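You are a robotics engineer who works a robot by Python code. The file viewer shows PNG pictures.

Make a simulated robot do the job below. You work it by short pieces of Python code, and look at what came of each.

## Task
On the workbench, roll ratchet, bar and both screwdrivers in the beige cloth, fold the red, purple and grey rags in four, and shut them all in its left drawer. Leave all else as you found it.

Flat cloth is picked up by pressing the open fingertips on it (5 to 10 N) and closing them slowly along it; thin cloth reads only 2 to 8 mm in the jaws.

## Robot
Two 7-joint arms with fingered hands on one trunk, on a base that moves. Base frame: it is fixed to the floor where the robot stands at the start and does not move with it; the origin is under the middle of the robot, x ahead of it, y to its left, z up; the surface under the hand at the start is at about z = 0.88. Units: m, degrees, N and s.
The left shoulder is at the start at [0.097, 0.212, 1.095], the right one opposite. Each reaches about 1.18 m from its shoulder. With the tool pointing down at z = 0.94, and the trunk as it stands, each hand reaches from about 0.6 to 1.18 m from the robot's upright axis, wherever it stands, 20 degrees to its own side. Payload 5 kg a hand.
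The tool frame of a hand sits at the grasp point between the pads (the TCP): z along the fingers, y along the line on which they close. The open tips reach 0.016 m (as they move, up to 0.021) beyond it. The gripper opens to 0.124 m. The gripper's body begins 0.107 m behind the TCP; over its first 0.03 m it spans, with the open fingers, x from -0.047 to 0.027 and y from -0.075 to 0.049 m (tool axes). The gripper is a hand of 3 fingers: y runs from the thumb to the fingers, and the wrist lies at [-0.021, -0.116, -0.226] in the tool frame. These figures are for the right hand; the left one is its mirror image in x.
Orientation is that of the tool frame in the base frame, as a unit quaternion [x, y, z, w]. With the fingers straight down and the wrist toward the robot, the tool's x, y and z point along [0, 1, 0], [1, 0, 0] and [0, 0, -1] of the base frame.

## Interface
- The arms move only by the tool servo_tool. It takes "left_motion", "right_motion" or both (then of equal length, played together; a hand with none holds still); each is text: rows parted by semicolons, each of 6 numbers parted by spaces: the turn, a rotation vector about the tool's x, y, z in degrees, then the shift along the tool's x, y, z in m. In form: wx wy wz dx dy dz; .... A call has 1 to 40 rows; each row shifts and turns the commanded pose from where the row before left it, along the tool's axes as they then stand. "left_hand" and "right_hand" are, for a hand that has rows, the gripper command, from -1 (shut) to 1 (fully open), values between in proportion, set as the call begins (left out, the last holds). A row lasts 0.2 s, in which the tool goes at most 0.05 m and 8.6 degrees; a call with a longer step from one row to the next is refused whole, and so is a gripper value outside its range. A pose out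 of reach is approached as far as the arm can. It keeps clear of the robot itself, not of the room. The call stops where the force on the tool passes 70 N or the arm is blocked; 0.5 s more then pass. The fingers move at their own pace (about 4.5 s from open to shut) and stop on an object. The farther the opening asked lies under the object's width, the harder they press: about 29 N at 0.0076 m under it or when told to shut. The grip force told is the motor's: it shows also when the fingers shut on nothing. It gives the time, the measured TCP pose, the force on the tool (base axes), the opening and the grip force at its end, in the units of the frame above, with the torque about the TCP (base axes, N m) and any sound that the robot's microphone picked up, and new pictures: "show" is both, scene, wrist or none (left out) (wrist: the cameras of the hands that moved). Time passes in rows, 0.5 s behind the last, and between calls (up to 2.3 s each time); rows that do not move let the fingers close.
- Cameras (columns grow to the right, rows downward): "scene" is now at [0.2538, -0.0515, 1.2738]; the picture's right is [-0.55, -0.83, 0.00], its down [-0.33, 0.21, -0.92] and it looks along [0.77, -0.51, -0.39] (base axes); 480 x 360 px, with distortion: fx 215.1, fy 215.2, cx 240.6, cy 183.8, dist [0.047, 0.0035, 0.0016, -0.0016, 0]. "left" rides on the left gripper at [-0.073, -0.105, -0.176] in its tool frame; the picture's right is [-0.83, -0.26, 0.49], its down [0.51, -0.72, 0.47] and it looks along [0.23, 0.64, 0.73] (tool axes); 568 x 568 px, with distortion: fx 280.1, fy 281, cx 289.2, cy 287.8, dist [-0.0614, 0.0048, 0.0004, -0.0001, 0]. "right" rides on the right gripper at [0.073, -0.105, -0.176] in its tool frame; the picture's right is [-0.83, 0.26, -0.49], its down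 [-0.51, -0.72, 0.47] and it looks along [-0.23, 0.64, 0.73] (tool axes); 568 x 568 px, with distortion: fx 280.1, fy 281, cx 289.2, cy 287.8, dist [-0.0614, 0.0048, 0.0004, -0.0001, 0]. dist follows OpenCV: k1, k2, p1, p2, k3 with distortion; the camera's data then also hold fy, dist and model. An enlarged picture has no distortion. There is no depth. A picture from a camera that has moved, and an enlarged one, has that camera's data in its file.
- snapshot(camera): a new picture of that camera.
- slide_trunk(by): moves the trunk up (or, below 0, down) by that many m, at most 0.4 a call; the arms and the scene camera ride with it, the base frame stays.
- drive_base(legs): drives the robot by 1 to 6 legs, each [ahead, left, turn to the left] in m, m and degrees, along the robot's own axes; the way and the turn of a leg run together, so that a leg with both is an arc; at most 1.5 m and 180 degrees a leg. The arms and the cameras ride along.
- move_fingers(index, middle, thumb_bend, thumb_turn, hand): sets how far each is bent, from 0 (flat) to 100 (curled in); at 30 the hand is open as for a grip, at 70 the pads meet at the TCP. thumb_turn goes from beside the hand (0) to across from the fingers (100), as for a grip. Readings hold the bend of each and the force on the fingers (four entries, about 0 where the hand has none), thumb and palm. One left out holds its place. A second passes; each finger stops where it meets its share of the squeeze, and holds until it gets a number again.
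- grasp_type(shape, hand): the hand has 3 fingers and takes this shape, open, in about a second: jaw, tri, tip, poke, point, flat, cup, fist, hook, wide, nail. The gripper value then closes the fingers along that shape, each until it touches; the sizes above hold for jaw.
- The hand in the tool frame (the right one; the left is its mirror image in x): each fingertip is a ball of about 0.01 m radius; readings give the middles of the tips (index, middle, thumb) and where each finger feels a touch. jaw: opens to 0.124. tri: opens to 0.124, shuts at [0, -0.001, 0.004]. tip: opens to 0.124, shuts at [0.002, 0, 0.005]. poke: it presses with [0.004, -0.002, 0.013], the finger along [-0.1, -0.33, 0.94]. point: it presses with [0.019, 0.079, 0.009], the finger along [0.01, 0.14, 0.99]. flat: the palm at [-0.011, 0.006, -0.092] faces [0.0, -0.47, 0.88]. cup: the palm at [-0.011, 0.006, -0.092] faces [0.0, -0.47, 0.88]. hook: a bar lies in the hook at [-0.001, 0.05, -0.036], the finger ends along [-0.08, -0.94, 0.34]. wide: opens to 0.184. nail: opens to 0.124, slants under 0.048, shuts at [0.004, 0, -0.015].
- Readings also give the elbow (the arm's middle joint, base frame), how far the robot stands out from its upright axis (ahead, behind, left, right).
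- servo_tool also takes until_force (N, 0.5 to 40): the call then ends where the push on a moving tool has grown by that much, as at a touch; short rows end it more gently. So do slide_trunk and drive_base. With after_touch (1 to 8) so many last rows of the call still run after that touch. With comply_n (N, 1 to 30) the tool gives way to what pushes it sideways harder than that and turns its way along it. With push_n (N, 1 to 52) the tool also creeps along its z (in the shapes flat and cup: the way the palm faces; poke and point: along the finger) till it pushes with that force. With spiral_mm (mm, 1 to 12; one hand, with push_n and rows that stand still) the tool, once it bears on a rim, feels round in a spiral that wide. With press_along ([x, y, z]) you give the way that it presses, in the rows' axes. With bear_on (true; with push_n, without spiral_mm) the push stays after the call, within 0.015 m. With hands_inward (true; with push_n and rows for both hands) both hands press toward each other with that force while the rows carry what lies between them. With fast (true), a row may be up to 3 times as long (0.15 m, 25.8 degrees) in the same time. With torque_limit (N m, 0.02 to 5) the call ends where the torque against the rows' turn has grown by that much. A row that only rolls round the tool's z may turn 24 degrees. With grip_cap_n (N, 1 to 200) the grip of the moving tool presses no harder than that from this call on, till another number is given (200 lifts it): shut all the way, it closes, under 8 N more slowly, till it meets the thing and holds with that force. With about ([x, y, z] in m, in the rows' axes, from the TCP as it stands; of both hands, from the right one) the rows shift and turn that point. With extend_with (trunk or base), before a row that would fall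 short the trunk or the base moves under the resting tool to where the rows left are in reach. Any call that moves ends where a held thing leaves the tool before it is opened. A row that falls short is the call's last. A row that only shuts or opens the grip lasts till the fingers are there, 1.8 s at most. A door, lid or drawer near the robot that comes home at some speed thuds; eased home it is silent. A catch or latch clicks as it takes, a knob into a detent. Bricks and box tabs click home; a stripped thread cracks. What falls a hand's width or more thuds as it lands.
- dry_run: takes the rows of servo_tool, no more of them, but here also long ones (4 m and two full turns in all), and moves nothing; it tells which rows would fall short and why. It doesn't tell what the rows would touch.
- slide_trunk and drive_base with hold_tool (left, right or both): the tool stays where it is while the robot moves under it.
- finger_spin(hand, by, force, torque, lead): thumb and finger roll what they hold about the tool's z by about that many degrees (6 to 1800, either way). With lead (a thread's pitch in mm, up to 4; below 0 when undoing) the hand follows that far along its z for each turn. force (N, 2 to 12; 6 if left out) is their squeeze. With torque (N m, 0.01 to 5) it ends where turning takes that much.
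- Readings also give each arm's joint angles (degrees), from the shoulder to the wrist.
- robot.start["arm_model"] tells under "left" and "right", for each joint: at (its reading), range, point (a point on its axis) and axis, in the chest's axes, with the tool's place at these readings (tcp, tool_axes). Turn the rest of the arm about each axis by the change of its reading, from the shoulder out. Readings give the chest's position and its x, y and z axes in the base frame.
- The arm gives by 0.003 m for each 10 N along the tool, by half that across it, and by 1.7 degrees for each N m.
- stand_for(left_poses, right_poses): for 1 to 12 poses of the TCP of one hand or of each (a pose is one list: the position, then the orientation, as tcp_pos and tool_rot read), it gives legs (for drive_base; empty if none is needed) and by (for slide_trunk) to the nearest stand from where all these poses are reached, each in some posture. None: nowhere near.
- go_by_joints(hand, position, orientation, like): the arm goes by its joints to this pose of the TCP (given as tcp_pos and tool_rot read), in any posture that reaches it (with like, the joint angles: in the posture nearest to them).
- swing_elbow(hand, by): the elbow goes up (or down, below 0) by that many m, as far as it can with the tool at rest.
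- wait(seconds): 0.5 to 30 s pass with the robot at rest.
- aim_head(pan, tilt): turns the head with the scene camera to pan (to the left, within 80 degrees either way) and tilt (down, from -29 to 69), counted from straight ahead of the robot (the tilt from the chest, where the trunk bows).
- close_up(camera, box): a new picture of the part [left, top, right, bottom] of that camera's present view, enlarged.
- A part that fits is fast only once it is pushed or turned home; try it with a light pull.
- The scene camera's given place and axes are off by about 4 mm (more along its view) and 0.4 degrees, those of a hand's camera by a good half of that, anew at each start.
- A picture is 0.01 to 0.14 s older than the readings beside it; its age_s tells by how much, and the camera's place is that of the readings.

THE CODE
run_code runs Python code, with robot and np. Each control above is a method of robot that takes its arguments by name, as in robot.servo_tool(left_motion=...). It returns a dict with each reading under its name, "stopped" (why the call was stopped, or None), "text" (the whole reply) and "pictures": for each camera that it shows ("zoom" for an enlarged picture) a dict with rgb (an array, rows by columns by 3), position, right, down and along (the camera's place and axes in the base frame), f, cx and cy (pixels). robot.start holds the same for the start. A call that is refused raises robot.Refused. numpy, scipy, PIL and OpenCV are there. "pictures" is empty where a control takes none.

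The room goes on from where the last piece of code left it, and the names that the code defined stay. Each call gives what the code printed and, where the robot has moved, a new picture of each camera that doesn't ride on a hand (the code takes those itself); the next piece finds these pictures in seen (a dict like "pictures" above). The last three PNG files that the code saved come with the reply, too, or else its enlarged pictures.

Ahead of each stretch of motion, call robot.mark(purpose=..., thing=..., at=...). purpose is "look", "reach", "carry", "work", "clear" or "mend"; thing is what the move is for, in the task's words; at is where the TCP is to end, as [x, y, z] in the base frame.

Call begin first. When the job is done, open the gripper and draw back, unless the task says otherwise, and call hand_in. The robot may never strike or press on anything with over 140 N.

Request:
begin()

```text
The code runs in /workdir/runs/start0.
clock: 0.0
left_tcp_pos: [0.8536, -0.0076, 1.0845]
left_tool_rot: [0.706, 0.708, 0.0, 0.003]
left_force: [0.0, 0.0, 0.0]
left_wrist_torque: [0.0, 0.0, 0.0]
left_gripper_width: 0.1238
left_finger_force: 0.1
left_shape: jaw
left_bend: [30.0, 30.0, 30.0, 97.0]
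left_finger forces: [0.1, 0.1, 0.1, 0.0, 0.0, 0.0]
left_fingertips: [[-0.0085, 0.071, 0.0045], [0.0164, 0.0718, 0.0056], [-0.0005, -0.0719, 0.0022]]
left_joint angles: [126.3, 22.7, -64.1, 89.8, 56.3, -98.0, 57.1]
left_elbow: [0.5511, 0.3659, 1.1149]
right_tcp_pos: [0.5406, -0.5931, 1.0476]
right_tool_rot: [0.706, 0.708, 0.0, 0.004]
right_force: [0.0, 0.0, 0.0]
right_wrist_torque: [0.0, 0.0, 0.0]
right_gripper_width: 0.1238
right_finger_force: 0.0
right_shape: jaw
right_bend: [30.0, 30.0, 30.0, 97.0]
right_finger forces: [0.0, 0.0, 0.0, 0.0, 0.0, 0.0]
right_fingertips: [[0.0088, 0.071, 0.004], [-0.0155, 0.0719, 0.0054], [0.0002, -0.0714, 0.0011]]
right_joint angles: [50.7, 142.3, -36.2, 116.2, -32.1, 26.0, 160.1]
right_elbow: [0.0311, -0.5211, 1.455]
trunk travel left (down, up): [-0.284, 0.28]
robot x, y, heading: [-0.0011, -0.0016, 0.2]
stands out: [0.95, 0.3, 0.46, 0.69]
chest position: [0.0812, -0.0001, 1.1064]
chest axes: [[0.8117, 0.0002, -0.5841], [-0.0002, 1.0, 0.0], [0.5841, 0.0001, 0.8117]]
head pan, tilt: [-33.4, 22.9]
at 0 s; pictures: scene
```

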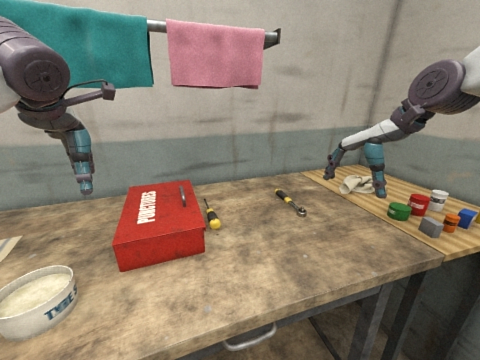

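```python
import json
from PIL import Image
for k,v in robot.start.items():
    if k not in('pictures','text'): print(k, v)
print({k:(v if k!='rgb' else v.shape) for k,v in robot.start['pictures']['scene'].items()})
for c in ['left','right']:
    r=robot.snapshot(camera=c)
    p=r['pictures'][c]
    print({k:(v if k!='rgb' else v.shape) for k,v in p.items()})
    Image.fromarray(p['rgb']).save(f'{c}.png')
```

```text
stopped None
clock 0.0
left_tcp_pos [0.8536, -0.0076, 1.0845]
left_tool_rot [0.706, 0.708, 0.0, 0.003]
left_force [0.0, 0.0, 0.0]
left_wrist_torque [0.0, 0.0, 0.0]
left_gripper_width 0.1238
left_finger_force 0.1
left_shape jaw
left_bend [30.0, 30.0, 30.0, 97.0]
left_finger forces [0.1, 0.1, 0.1, 0.0, 0.0, 0.0]
left_fingertips [[-0.0085, 0.071, 0.0045], [0.0164, 0.0718, 0.0056], [-0.0005, -0.0719, 0.0022]]
left_joint angles [126.3, 22.7, -64.1, 89.8, 56.3, -98.0, 57.1]
left_elbow [0.5511, 0.3659, 1.1149]
right_tcp_pos [0.5406, -0.5931, 1.0476]
right_tool_rot [0.706, 0.708, 0.0, 0.004]
right_force [0.0, 0.0, 0.0]
right_wrist_torque [0.0, 0.0, 0.0]
right_gripper_width 0.1238
right_finger_force 0.0
right_shape jaw
right_bend [30.0, 30.0, 30.0, 97.0]
right_finger forces [0.0, 0.0, 0.0, 0.0, 0.0, 0.0]
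right_fingertips [[0.0088, 0.071, 0.004], [-0.0155, 0.0719, 0.0054], [0.0002, -0.0714, 0.0011]]
right_joint angles [50.7, 142.3, -36.2, 116.2, -32.1, 26.0, 160.1]
right_elbow [0.0311, -0.5211, 1.455]
trunk travel left (down, up) [-0.284, 0.28]
robot x, y, heading [-0.0011, -0.0016, 0.2]
stands out [0.95, 0.3, 0.46, 0.69]
chest position [0.0812, -0.0001, 1.1064]
chest axes [[0.8117, 0.0002, -0.5841], [-0.0002, 1.0, 0.0], [0.5841, 0.0001, 0.8117]]
head pan, tilt [-33.4, 22.9]
arm_model {'left': {'at': [126.33, 22.66, -64.14, 89.75, 56.26, -97.99, 57.08], 'range': [[-66.0, 170.0], [-23.0, 147.0], [-147.0, 147.0], [2.0, 144.0], [-164.0, 164.0], [-115.0, 115.0], [-172.0, 172.0]], 'point': [[0.02, 0.1279, 0.0], [0.02, 0.2117, 0.0], [0.1267, 0.267, 0.0785], [0.3764, 0.3662, 0.2816], [0.4065, 0.263, 0.3801], [0.4137, 0.0142, 0.548], [0.4663, 0.014, 0.5319]], 'axis': [[0.0, -1.0, 0.0], [-0.5925, 0.0, 0.8056], [-0.7434, -0.3852, -0.5468], [0.6685, -0.4025, -0.6254], [-0.024, 0.8288, -0.5591], [-0.2468, -0.5469, -0.8], [-0.956, 0.0023, 0.2933]], 'slides': [False, False, False, False, False, False, False], 'tcp': [0.6398, -0.0079, 0.4335], 'tool_axes': [[0.001, 1.0, -0.0045], [0.8096, 0.0018, 0.587], [0.587, -0.0042, -0.8096]]}, 'right': {'at': [50.71, 142.27, -36.21, 116.23, -32.13, 26.05, 160.07], 'range': [[-66.0, 170.0], [-23.0, 147.0], [-147.0, 147.0], [2.0, 144.0], [-164.0, 164.0], [-115.0, 115.0], [-172.0, 172.0]], 'point': [[0.02, -0.128, 0.0], [0.02, -0.2117, 0.0], [-0.0679, -0.2996, 0.0719], [-0.2445, -0.5213, 0.2538], [-0.1132, -0.5694, 0.2951], [0.181, -0.6141, 0.3352], [0.2337, -0.6142, 0.3191]], 'axis': [[0.0, -1.0, 0.0], [-0.6332, 0.0, -0.774], [-0.6121, -0.612, 0.5008], [-0.0081, 0.6381, 0.7699], [0.9798, -0.1487, 0.1336], [0.0993, 0.9422, 0.3201], [0.9565, -0.0017,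 -0.2919]], 'slides': [False, False, False, False, False, False, False], 'tcp': [0.4073, -0.5934, 0.2208], 'tool_axes': [[-0.0002, 1.0, -0.0063], [0.8087, 0.0038, 0.5882], [0.5882, -0.005, -0.8087]]}}
{'position': array([ 0.2538, -0.0515,  1.2738]), 'right': array([-0.5507, -0.8347,  0.    ]), 'down': array([-0.3252,  0.2145, -0.921 ]), 'along': array([ 0.7688, -0.5072, -0.3895]), 'f': 215.1, 'cx': 240.6, 'cy': 183.8, 'fy': 215.2, 'dist': array([ 0.047 ,  0.0035,  0.0016, -0.0016,  0.    ]), 'model': 'radial', 'age_s': 0.032, 'rgb': (360, 480, 3)}
{'position': array([ 0.7483, -0.0799,  1.2602]), 'right': array([-0.2585, -0.8327, -0.4896]), 'down': array([-0.7204,  0.5038, -0.4767]), 'along': array([ 0.6437,  0.2295, -0.7301]), 'f': 280.1, 'cx': 289.2, 'cy': 287.8, 'fy': 281.0, 'dist': array([-0.0614,  0.0048,  0.0004, -0.0001,  0.    ]), 'model': 'radial', 'age_s': 0.018, 'rgb': (568, 568, 3)}
{'position': array([ 0.4352, -0.5198,  1.2227]), 'right': array([ 0.2619, -0.8266,  0.4982]), 'down': array([-0.7171, -0.5122, -0.4727]), 'along': array([ 0.6459, -0.2334, -0.7269]), 'f': 280.1, 'cx': 289.2, 'cy': 287.8, 'fy': 281.0, 'dist': array([-0.0614,  0.0048,  0.0004, -0.0001,  0.    ]), 'model': 'radial', 'age_s': 0.026, 'rgb': (568, 568, 3)}
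at 0 s; pictures: left.png, right.png
```

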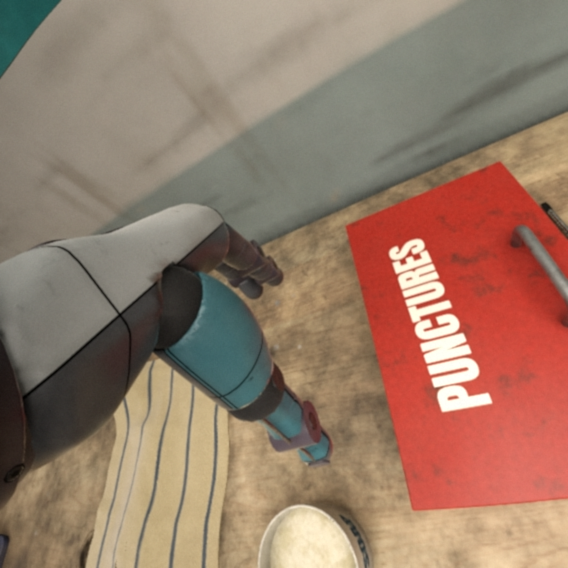

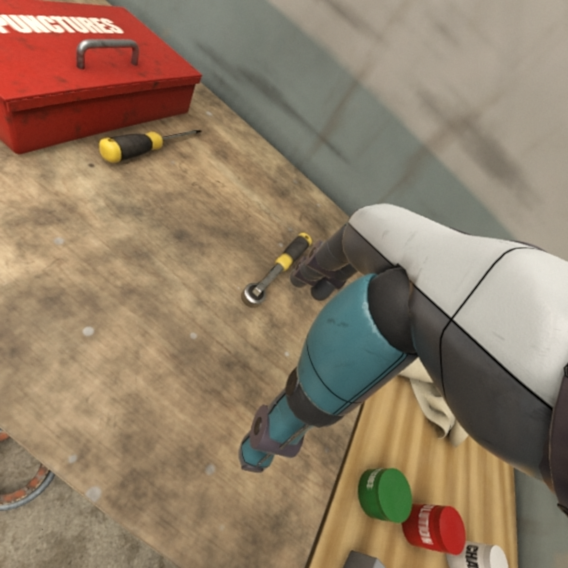

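```python
import cv2
from scipy.spatial.transform import Rotation as R
def save(p,name,scale=1):
    im=Image.fromarray(p['rgb'])
    if scale!=1: im=im.resize((int(im.width*scale),int(im.height*scale)),Image.LANCZOS)
    im.save(name)
P={}
P['s0']=robot.start['pictures']['scene']
robot.mark(purpose='look',thing='workbench',at=[0.8536,-0.0076,1.0845])
r=robot.aim_head(pan=25,tilt=28)
P['s1']=r['pictures']['scene']; save(P['s1'],'s1.png',2)
print(r['text'])
```

```text
clock: 1.7
left_tcp_pos: [0.8536, -0.0076, 1.0845]
left_tool_rot: [0.706, 0.708, 0.0, 0.003]
left_force: [0.0, 0.0, -0.1]
left_wrist_torque: [-0.01, -0.01, 0.0]
left_gripper_width: 0.1238
left_finger_force: 0.1
left_shape: jaw
left_bend: [30.0, 30.0, 30.0, 97.0]
left_finger forces: [0.1, 0.0, 0.1, 0.0, 0.0, 0.1]
left_fingertips: [[-0.0085, 0.071, 0.0045], [0.0164, 0.0718, 0.0056], [-0.0005, -0.0719, 0.0022]]
left_joint angles: [126.3, 22.7, -64.1, 89.8, 56.3, -98.0, 57.1]
left_elbow: [0.5511, 0.3659, 1.1149]
right_tcp_pos: [0.5406, -0.5931, 1.0476]
right_tool_rot: [0.706, 0.708, 0.0, 0.004]
right_force: [0.1, 0.0, 0.0]
right_wrist_torque: [0.0, 0.02, 0.0]
right_gripper_width: 0.1238
right_finger_force: 0.0
right_shape: jaw
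right_bend: [30.0, 30.0, 30.0, 97.0]
right_finger forces: [0.1, 0.0, 0.1, 0.0, 0.0, 0.0]
right_fingertips: [[0.0088, 0.071, 0.004], [-0.0155, 0.0719, 0.0054], [0.0002, -0.0714, 0.0011]]
right_joint angles: [50.7, 142.3, -36.2, 116.2, -32.1, 26.0, 160.1]
right_elbow: [0.0311, -0.5211, 1.455]
trunk travel left (down, up): [-0.284, 0.28]
robot x, y, heading: [-0.0011, -0.0016, 0.2]
stands out: [0.95, 0.3, 0.46, 0.69]
chest position: [0.0812, -0.0001, 1.1064]
chest axes: [[0.8117, 0.0002, -0.5841], [-0.0002, 1.0, 0.0], [0.5841, 0.0001, 0.8117]]
head pan, tilt: [24.9, 27.9]
at 2 s; pictures: scene, s1.png
```

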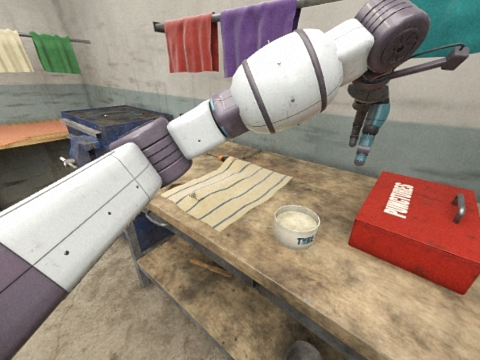

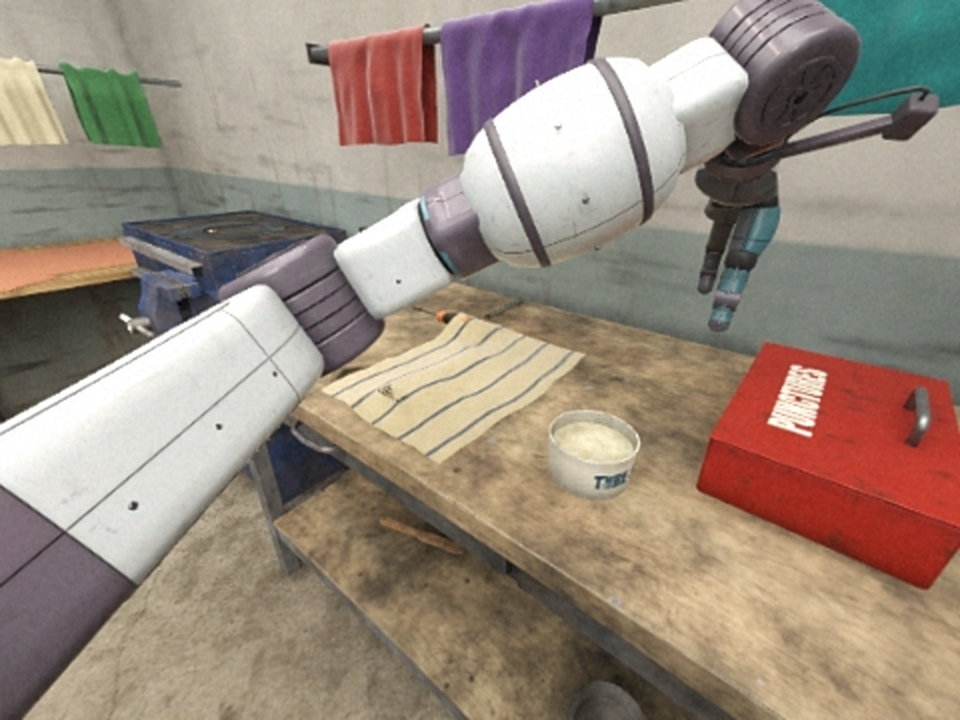

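```python
r=robot.close_up(camera='scene',box=[140,130,320,250]); P['z1']=r['pictures']['zoom']; save(P['z1'],'z1.png')
print({k:(v if k!='rgb' else v.shape) for k,v in P['z1'].items()})
r=robot.aim_head(pan=70,tilt=20)
P['s2']=r['pictures']['scene']; save(P['s2'],'s2.png',2)
r=robot.aim_head(pan=-70,tilt=25)
P['s3']=r['pictures']['scene']; save(P['s3'],'s3.png',2)
```

```text
{'position': array([0.2592, 0.039 , 1.2657]), 'right': array([ 0.4212, -0.907 ,  0.    ]), 'down': array([-0.4247, -0.1972, -0.8836]), 'along': array([ 0.8014,  0.3722, -0.4682]), 'f': 578.7, 'cx': 267.3, 'cy': 162.8, 'age_s': 0.021, 'rgb': (358, 480, 3)}
at 6 s; pictures: scene, z1.png, s2.png, s3.png
```

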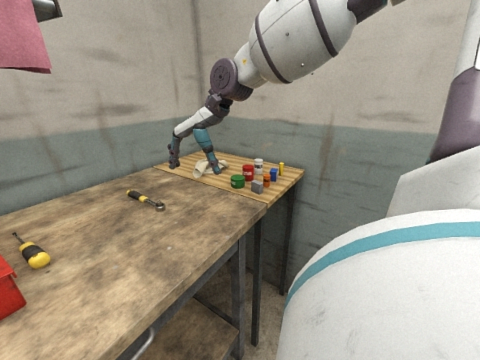

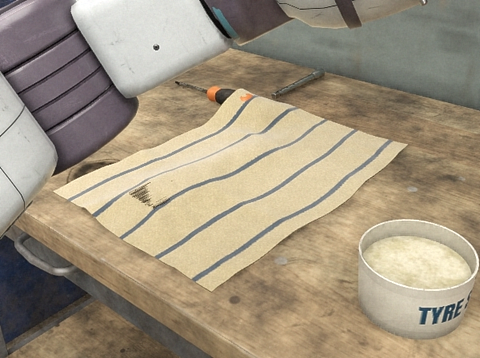

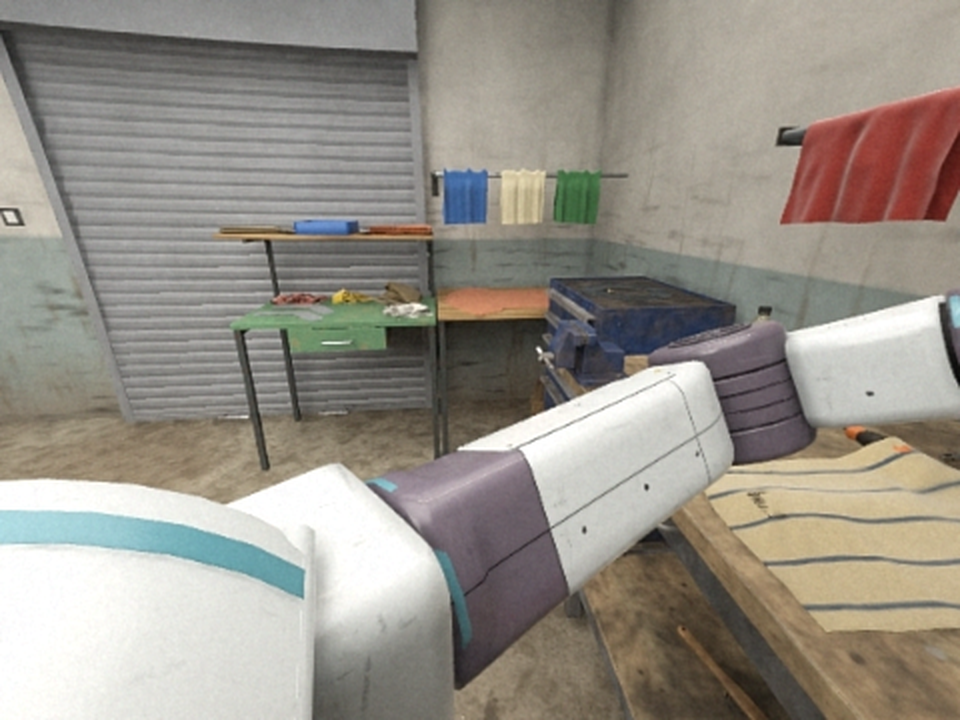

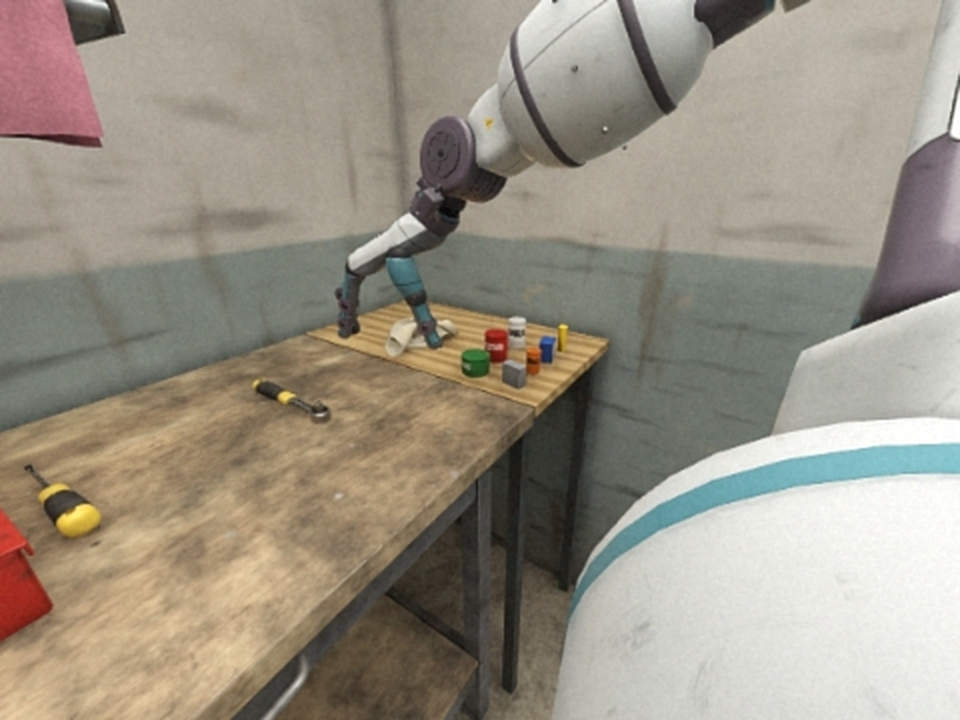

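```python
r=robot.close_up(camera='scene',box=[170,130,290,210]); P['z2']=r['pictures']['zoom']; save(P['z2'],'z2.png',1.5)
r=robot.aim_head(pan=75,tilt=12)
P['s4']=r['pictures']['scene']
r=robot.close_up(camera='scene',box=[120,130,260,220]); P['z3']=r['pictures']['zoom']; save(P['z3'],'z3.png',2)
r=robot.close_up(camera='scene',box=[220,90,380,210]); P['z4']=r['pictures']['zoom']; save(P['z4'],'z4.png',2)
```

```text
at 9 s; pictures: scene, z2.png, z3.png, z4.png
```

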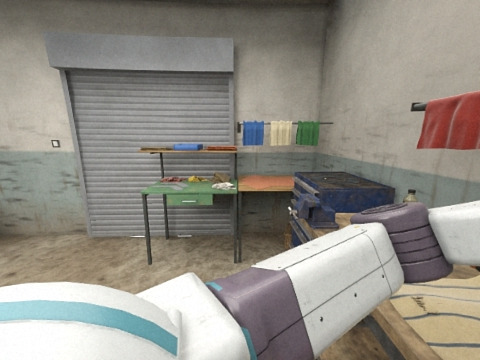

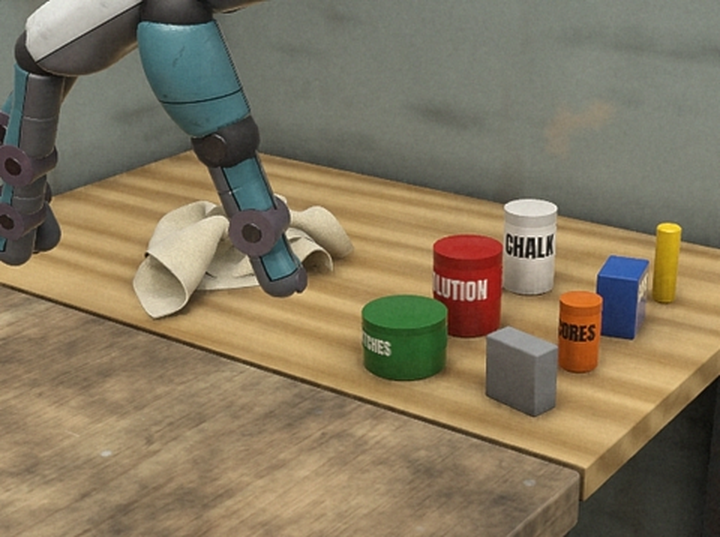

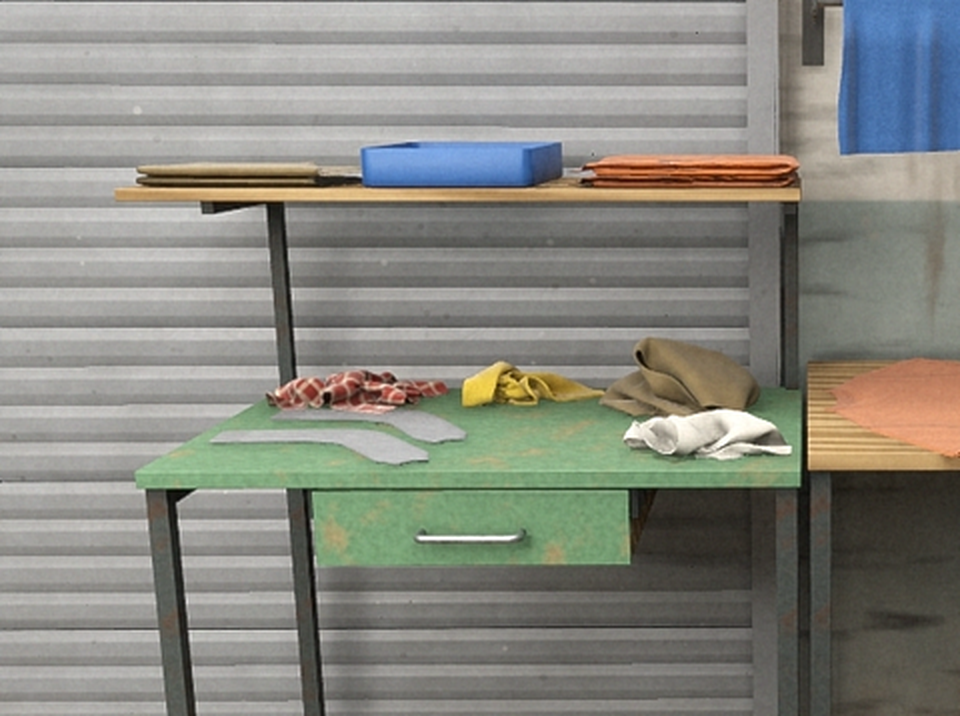

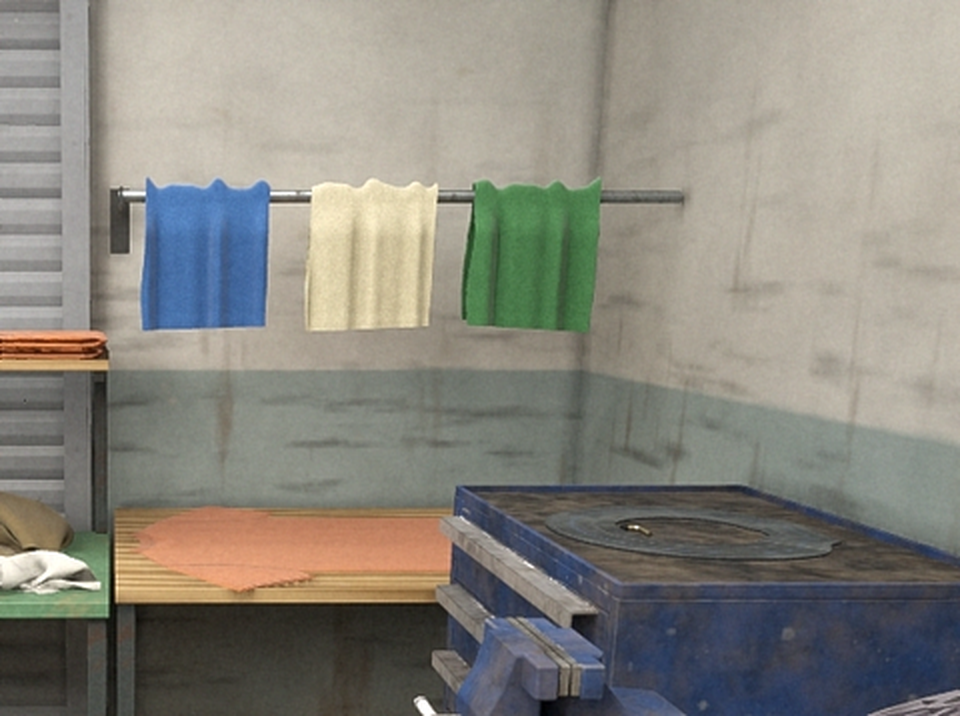

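```python
r=robot.aim_head(pan=15,tilt=5)
P['s5']=r['pictures']['scene']; save(P['s5'],'s5.png',2)
```

```text
at 10 s; pictures: scene, s5.png
```

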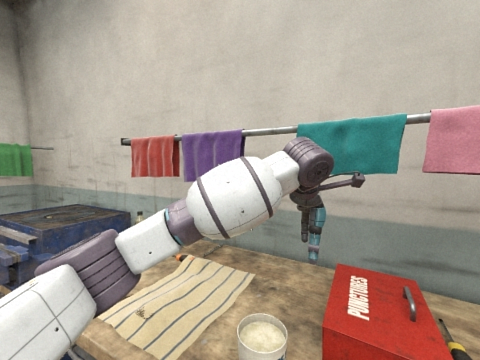

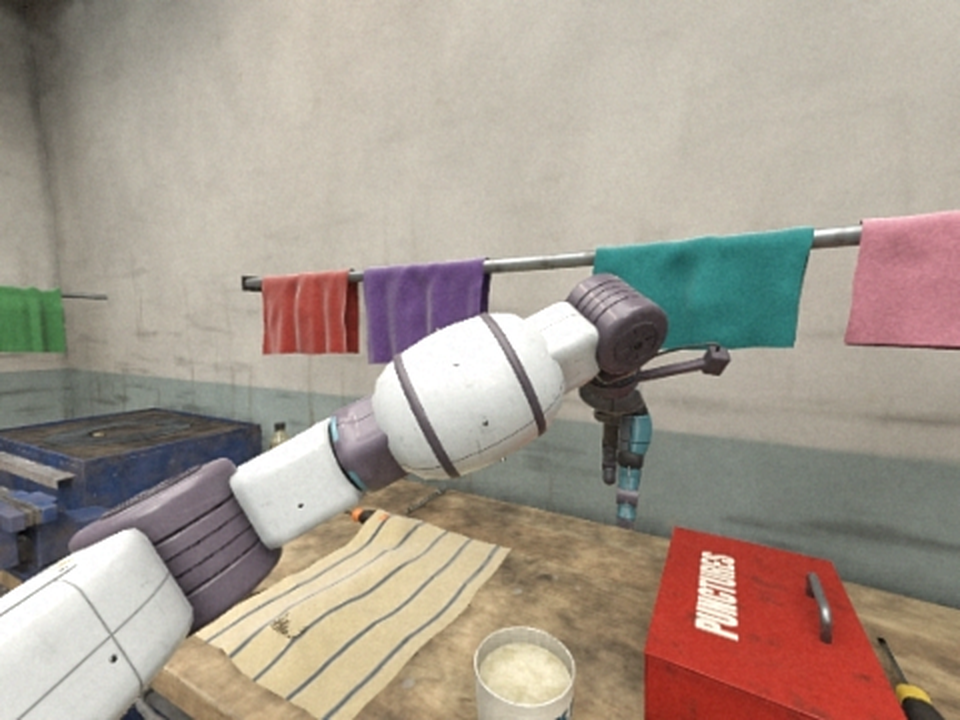

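```python
def ray(p,u,v):
    f=p['f']; fy=p.get('fy',f)
    if 'dist' in p and p['dist'] is not None:
        K=np.array([[f,0,p['cx']],[0,fy,p['cy']],[0,0,1.]])
        x,y=cv2.undistortPoints(np.array([[[u,v]]],float),K,np.array(p['dist'],float)).ravel()
    else:
        x,y=(u-p['cx'])/f,(v-p['cy'])/fy
    d=np.array(p['along'])+x*np.array(p['right'])+y*np.array(p['down'])
    return np.array(p['position']),d/np.linalg.norm(d)
def onz(p,u,v,z=0.88,s=1):
    o,d=ray(p,(u+.5)/s-.5,(v+.5)/s-.5); return o+d*(z-o[2])/d[2]
def onax(p,u,v,ax,val,s=1):
    o,d=ray(p,(u+.5)/s-.5,(v+.5)/s-.5); return o+d*(val-o[ax])/d[ax]
def tri(*obs):
    A=np.zeros((3,3));b=np.zeros(3);rs=[]
    for ob in obs:
        p,u,v=ob[:3]; s=ob[3] if len(ob)>3 else 1
        o,d=ray(p,(u+.5)/s-.5,(v+.5)/s-.5); M=np.eye(3)-np.outer(d,d);A+=M;b+=M@o;rs.append((o,M))
    X=np.linalg.solve(A,b)
    return X,[round(float(np.linalg.norm(M@(X-o))),4) for o,M in rs]
def proj(p,X):
    X=np.atleast_2d(np.array(X,float))-np.array(p['position'])
    c=np.stack([X@np.array(p['right']),X@np.array(p['down']),X@np.array(p['along'])],1)
    x=c[:,0]/c[:,2];y=c[:,1]/c[:,2]
    if 'dist' in p and p['dist'] is not None:
        k1,k2,p1,p2,k3=p['dist'];r2=x*x+y*y;k=1+k1*r2+k2*r2**2+k3*r2**3
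        x,y=x*k+2*p1*x*y+p2*(r2+2*x*x),y*k+p1*(r2+2*y*y)+2*p2*x*y
    uv=np.stack([p['f']*x+p['cx'],p.get('fy',p['f'])*y+p['cy']],1)
    uv[c[:,2]<=0.01]=-1e4
    return uv
def ortho(p,x0,x1,y0,y1,z=0.88,res=0.001,name=None,grid=0.05):
    # top view: up = +x, left = +y
    xs=np.arange(x1,x0,-res);ys=np.arange(y1,y0,-res)
    XX,YY=np.meshgrid(xs,ys,indexing='ij')
    uv=proj(p,np.stack([XX.ravel(),YY.ravel(),np.full(XX.size,z)],1)).astype(np.float32)
    im=cv2.remap(p['rgb'],uv[:,0].reshape(XX.shape),uv[:,1].reshape(XX.shape),cv2.INTER_CUBIC)
    im=np.ascontiguousarray(im)
    if grid:
        ov=im.copy()
        for x in np.arange(np.ceil(x0/grid)*grid,x1,grid):
            i=int(round((x1-x)/res));cv2.line(ov,(0,i),(im.shape[1],i),(0,255,255),1)
        for y in np.arange(np.ceil(y0/grid)*grid,y1,grid):
            j=int(round((y1-y)/res));cv2.line(ov,(j,0),(j,im.shape[0]),(0,255,255),1)
        im=cv2.addWeighted(im,.75,ov,.25,0)
        for x in np.arange(np.ceil(x0/grid)*grid,x1,grid):
            i=int(round((x1-x)/res));cv2.putText(im,f'{x:.2f}',(2,i-2),0,.38,(255,255,0),1,cv2.LINE_AA)
        for y in np.arange(np.ceil(y0/grid)*grid,y1,grid):
            j=int(round((y1-y)/res));cv2.putText(im,f'{y:.2f}',(j+2,12),0,.38,(255,255,0),1,cv2.LINE_AA)
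    if name: Image.fromarray(im).save(name)
    return im
np.set_printoptions(precision=4,suppress=True)
for n,(u,v) in dict(c1=(55,193),c2=(196,293),c3=(407,145),c4=(243,89),sd_tip=(176,82),bar1=(273,95),bar2=(325,73)).items():
    print(n,onz(P['z1'],u,v))
print('ratchet',onz(P['s3'],255,384,s=2),onz(P['s3'],322,416,s=2))
print('sd',onz(P['s3'],28,467,s=2),onz(P['s3'],85,528,s=2))
print('bench corner',onz(P['s3'],533,408,s=2),onz(P['s3'],305,334,s=2),onz(P['s1'],300,398,s=2),onz(P['s1'],760,700,s=2))
r=robot.aim_head(pan=5,tilt=55)
P['s6']=r['pictures']['scene']; save(P['s6'],'s6.png',2)
```

```text
c1 [0.7277 0.5599 0.88  ]
c2 [0.6374 0.2932 0.88  ]
c3 [1.0604 0.1783 0.88  ]
c4 [1.1682 0.5114 0.88  ]
sd_tip [1.1476 0.6462 0.88  ]
bar1 [1.1638 0.4476 0.88  ]
bar2 [1.3185 0.4029 0.88  ]
ratchet [ 0.8882 -0.6552  0.88  ] [ 0.6862 -0.5987  0.88  ]
sd [ 0.9759 -0.3569  0.88  ] [ 0.7781 -0.3046  0.88  ]
bench corner [ 0.3498 -0.7486  0.88  ] [ 0.9913 -0.9172  0.88  ] [0.6942 0.5771 0.88  ] [ 0.518  -0.0764  0.88  ]
at 12 s; pictures: scene, s6.png
```

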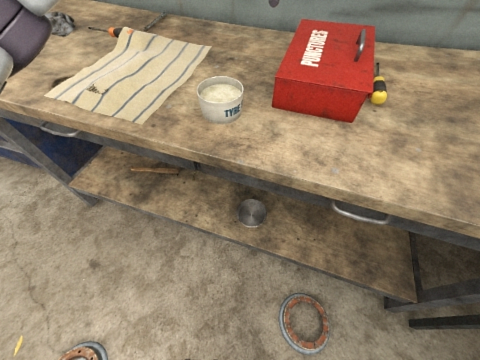

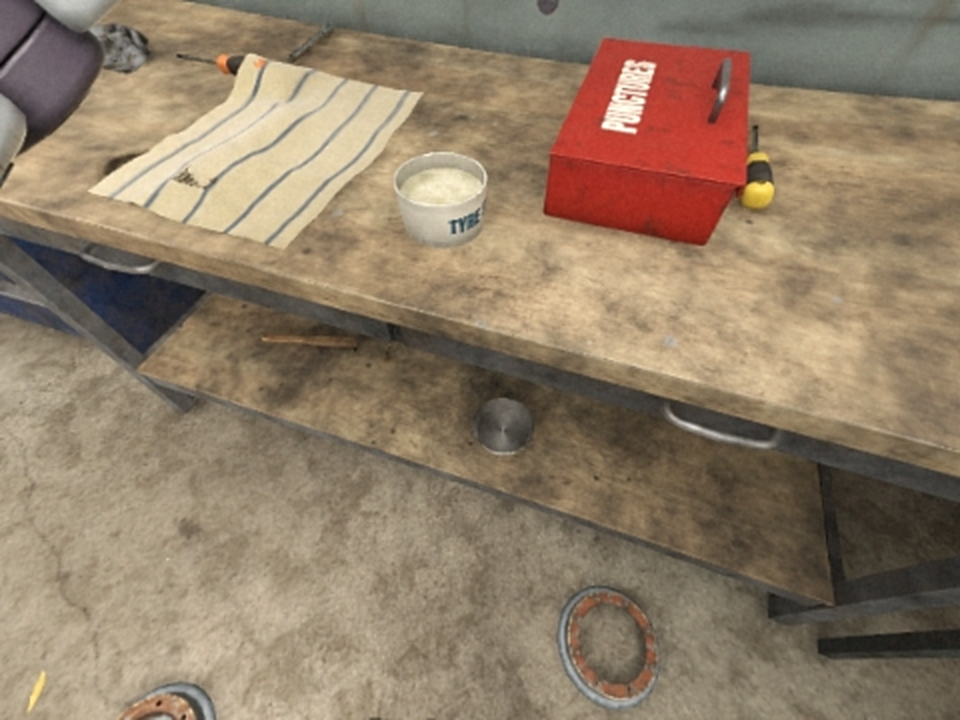

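```python
TH=np.radians(-14.56)
def setB(th):
    global TH,RB
    TH=th; RB=R.from_euler('z',th).as_matrix()
setB(TH)
def B(X): return np.array(X,float)@RB       # base -> bench
def W(X): return np.array(X,float)@RB.T     # bench -> base
def toB(p):
    q=dict(p)
    for k in('position','right','down','along'): q[k]=B(p[k])
    return q
ortho(toB(P['s6']),0.4,1.3,-0.75,1.4,res=0.0015,name='o1.png',grid=0.1)
r=robot.close_up(camera='scene',box=[30,0,220,130]); P['z5']=r['pictures']['zoom']; save(P['z5'],'z5.png',2)
r=robot.close_up(camera='scene',box=[0,90,220,220]); P['z6']=r['pictures']['zoom']; save(P['z6'],'z6.png',2)
```

```text
at 12 s; pictures: o1.png, z5.png, z6.png
```

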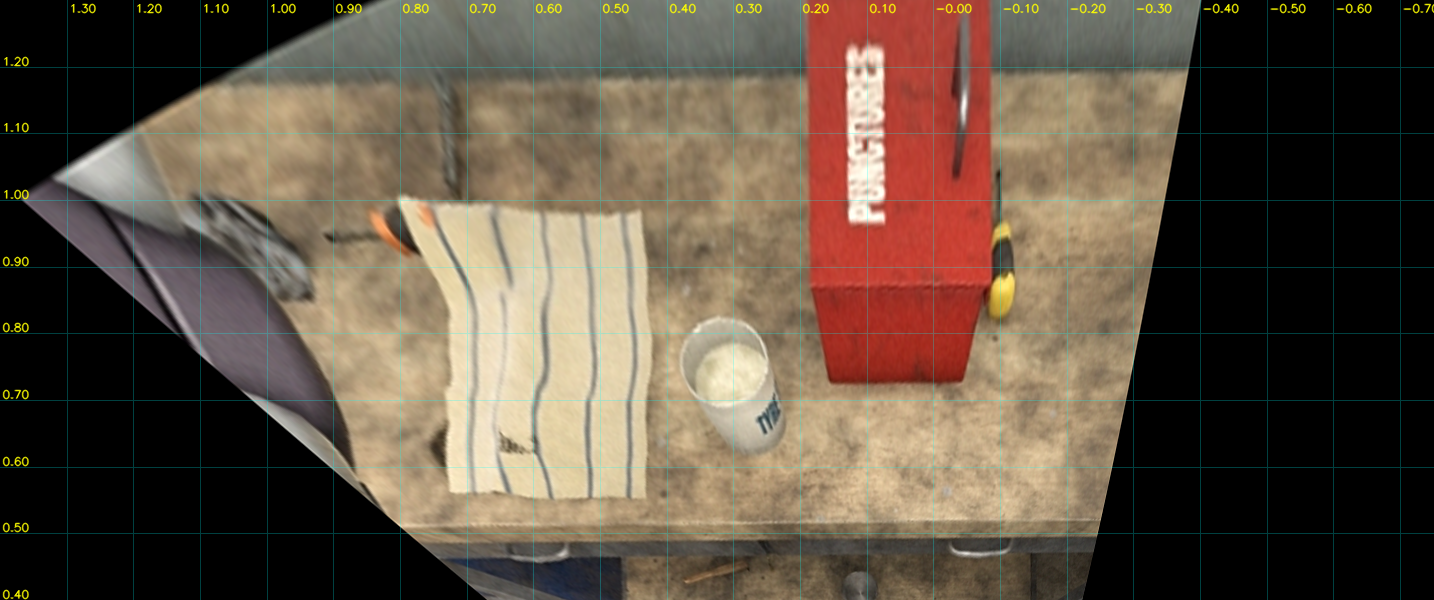

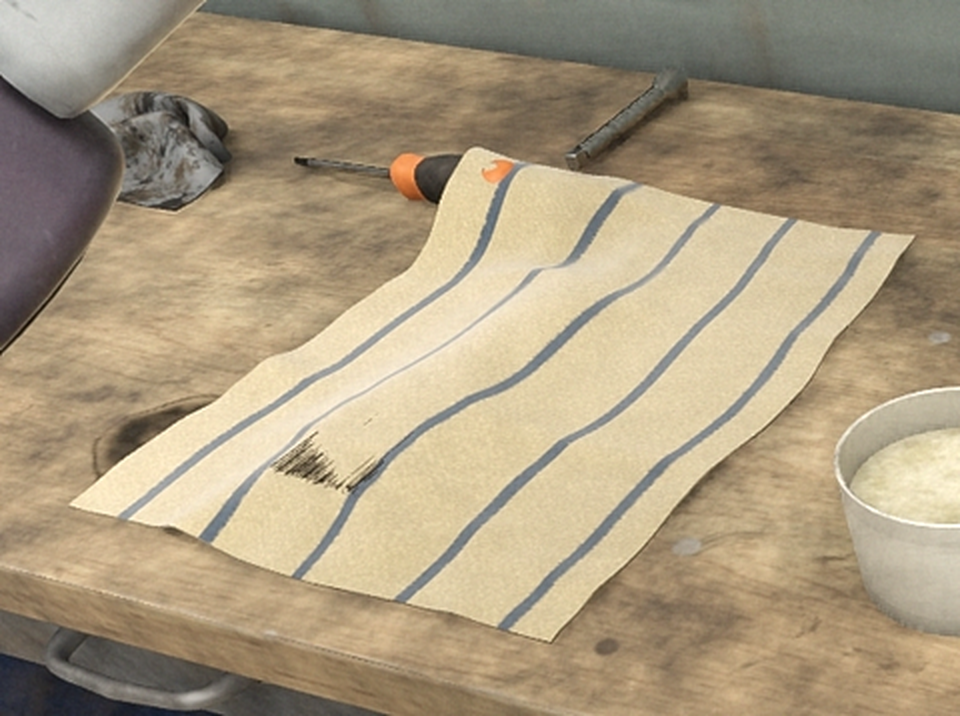

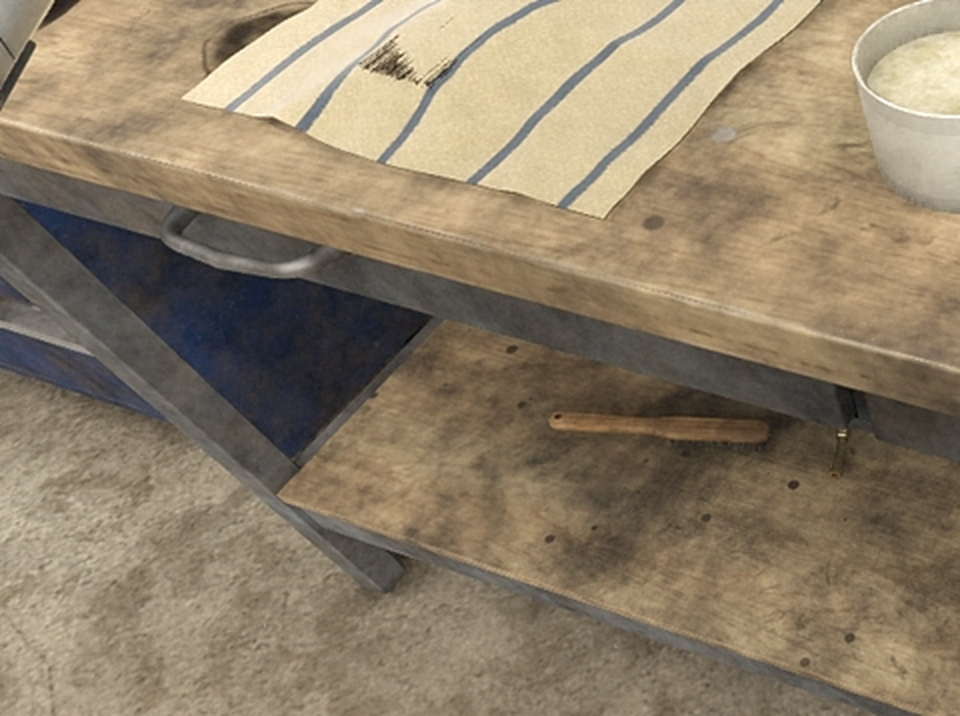

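```python
r=robot.close_up(camera='scene',box=[55,55,135,115]); P['z7']=r['pictures']['zoom']; save(P['z7'],'z7.png',2)
r=robot.close_up(camera='scene',box=[90,5,170,65]); P['z8']=r['pictures']['zoom']; save(P['z8'],'z8.png',2)
r=robot.close_up(camera='left',box=[60,340,288,568]); P['z9']=r['pictures']['zoom']; save(P['z9'],'z9.png',1.5)
```

```text
at 12 s; pictures: z7.png, z8.png, z9.png
```

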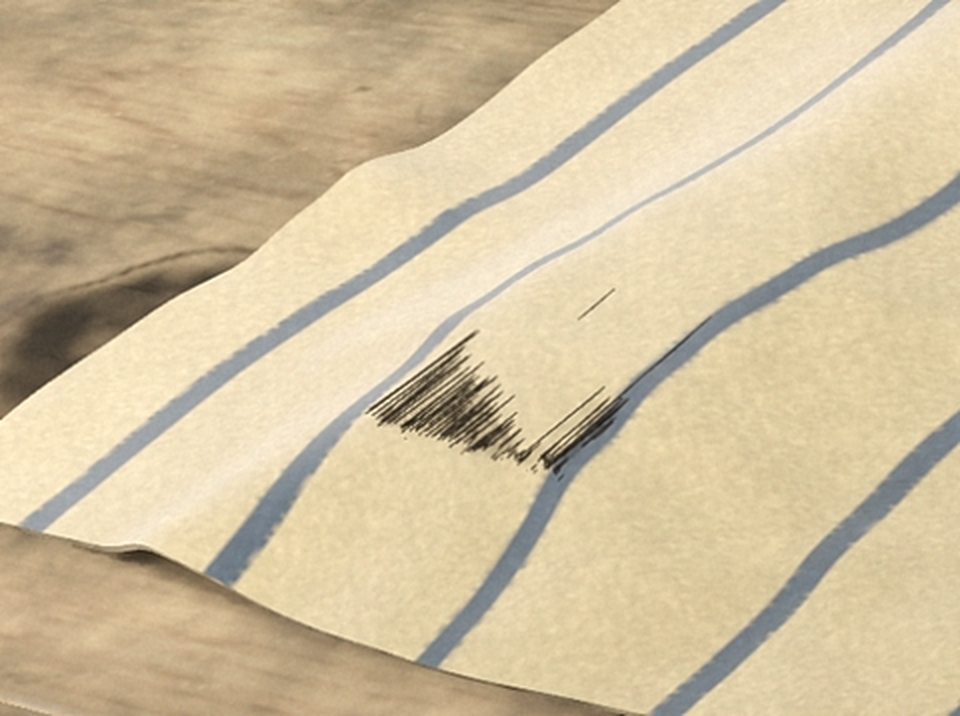

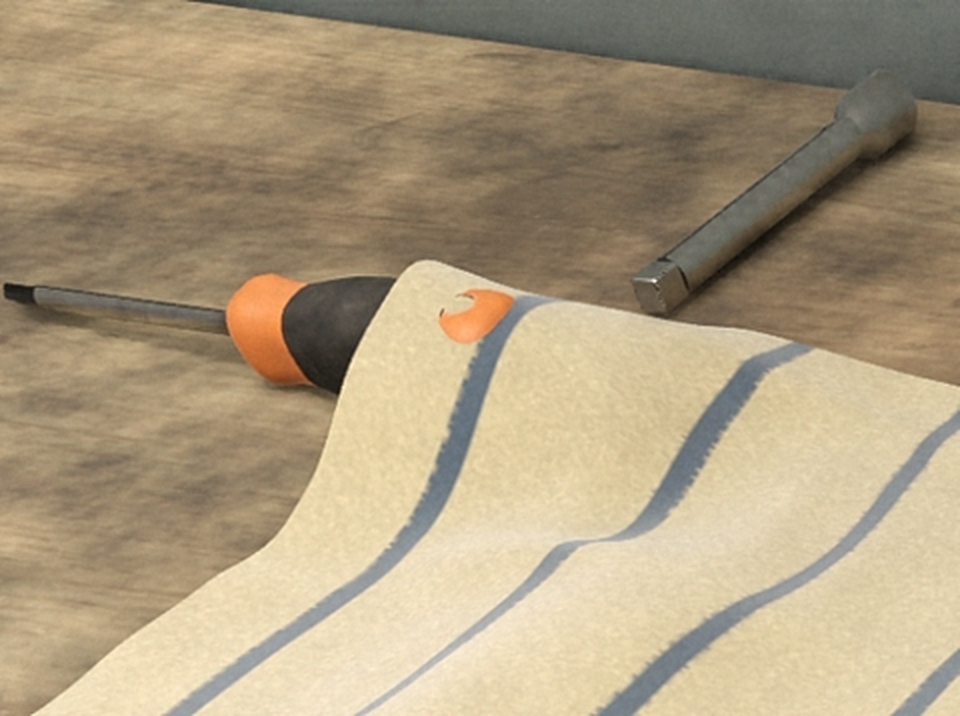

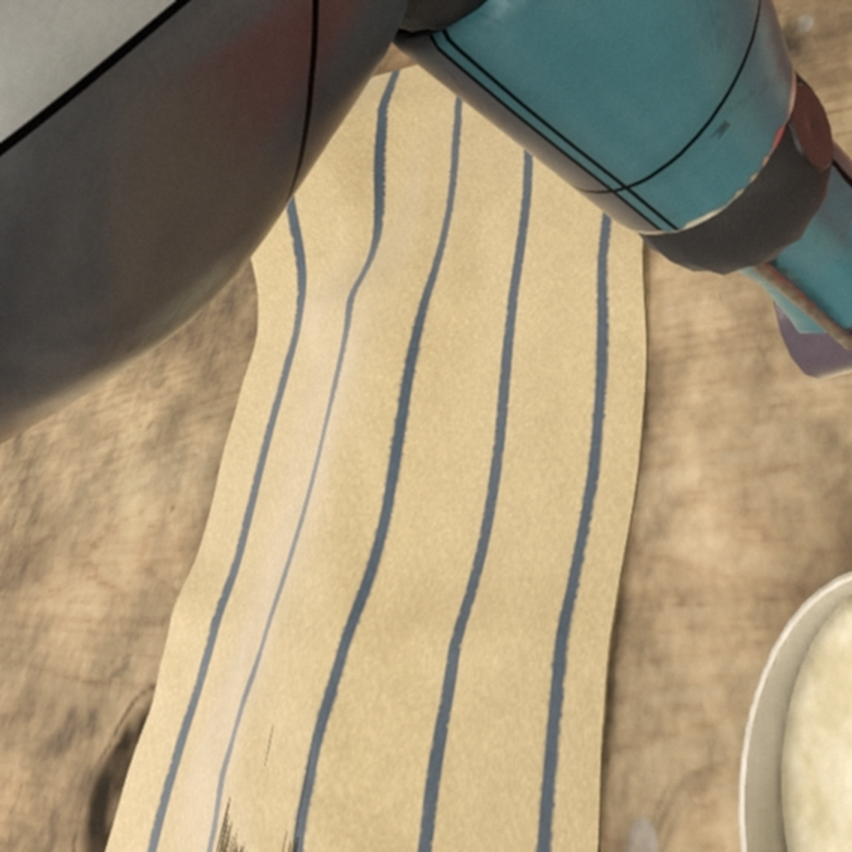

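```python
for uv in [(608,645),(560,640),(660,650),(170,685),(215,715),(37,690)]:
    print(uv,onz(P['s6'],*uv,z=0.0,s=2))
r=robot.close_up(camera='scene',box=[250,280,360,360]); save(r['pictures']['zoom'],'z1.png',1.5)
r=robot.close_up(camera='scene',box=[0,280,130,360]); save(r['pictures']['zoom'],'z2.png',1.5)
print(r.keys())
import inspect
print([m for m in dir(robot) if not m.startswith('_')])
```

```text
(608, 645) [ 0.3372 -0.2859  0.    ]
(560, 640) [ 0.336  -0.1735  0.    ]
(660, 650) [ 0.3401 -0.4055  0.    ]
(170, 685) [0.192  0.6946 0.    ]
(215, 715) [0.1484 0.5732 0.    ]
(37, 690) [0.1733 0.9686 0.    ]
dict_keys(['stopped', 'text', '4.03 times; it has an f, cx and cy of its own', 'pictures'])
['Refused', 'start']
at 12 s; pictures: z1.png, z2.png
```

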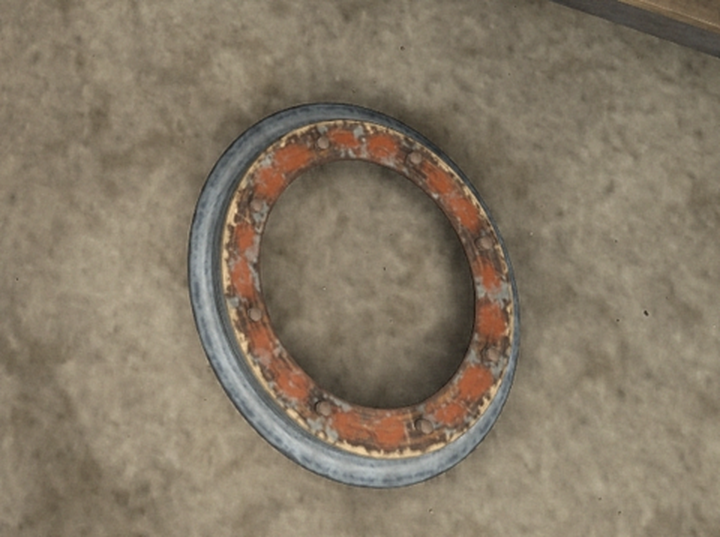

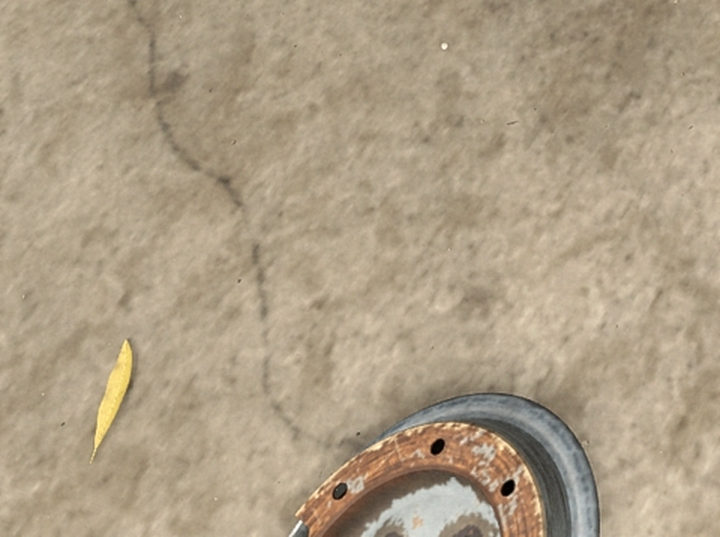

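```python
robot.mark(purpose='look',thing='floor beside the workbench',at=[0.8536,-0.0076,1.0845])
r=robot.aim_head(pan=55,tilt=69)
P['s7']=r['pictures']['scene']; save(P['s7'],'s7.png',2)
ortho(toB(P['s7']),-0.8,0.9,-0.6,1.8,z=0,res=0.002,name='o1.png',grid=0.1);
```

```text
at 13 s; pictures: scene, s7.png, o1.png
```

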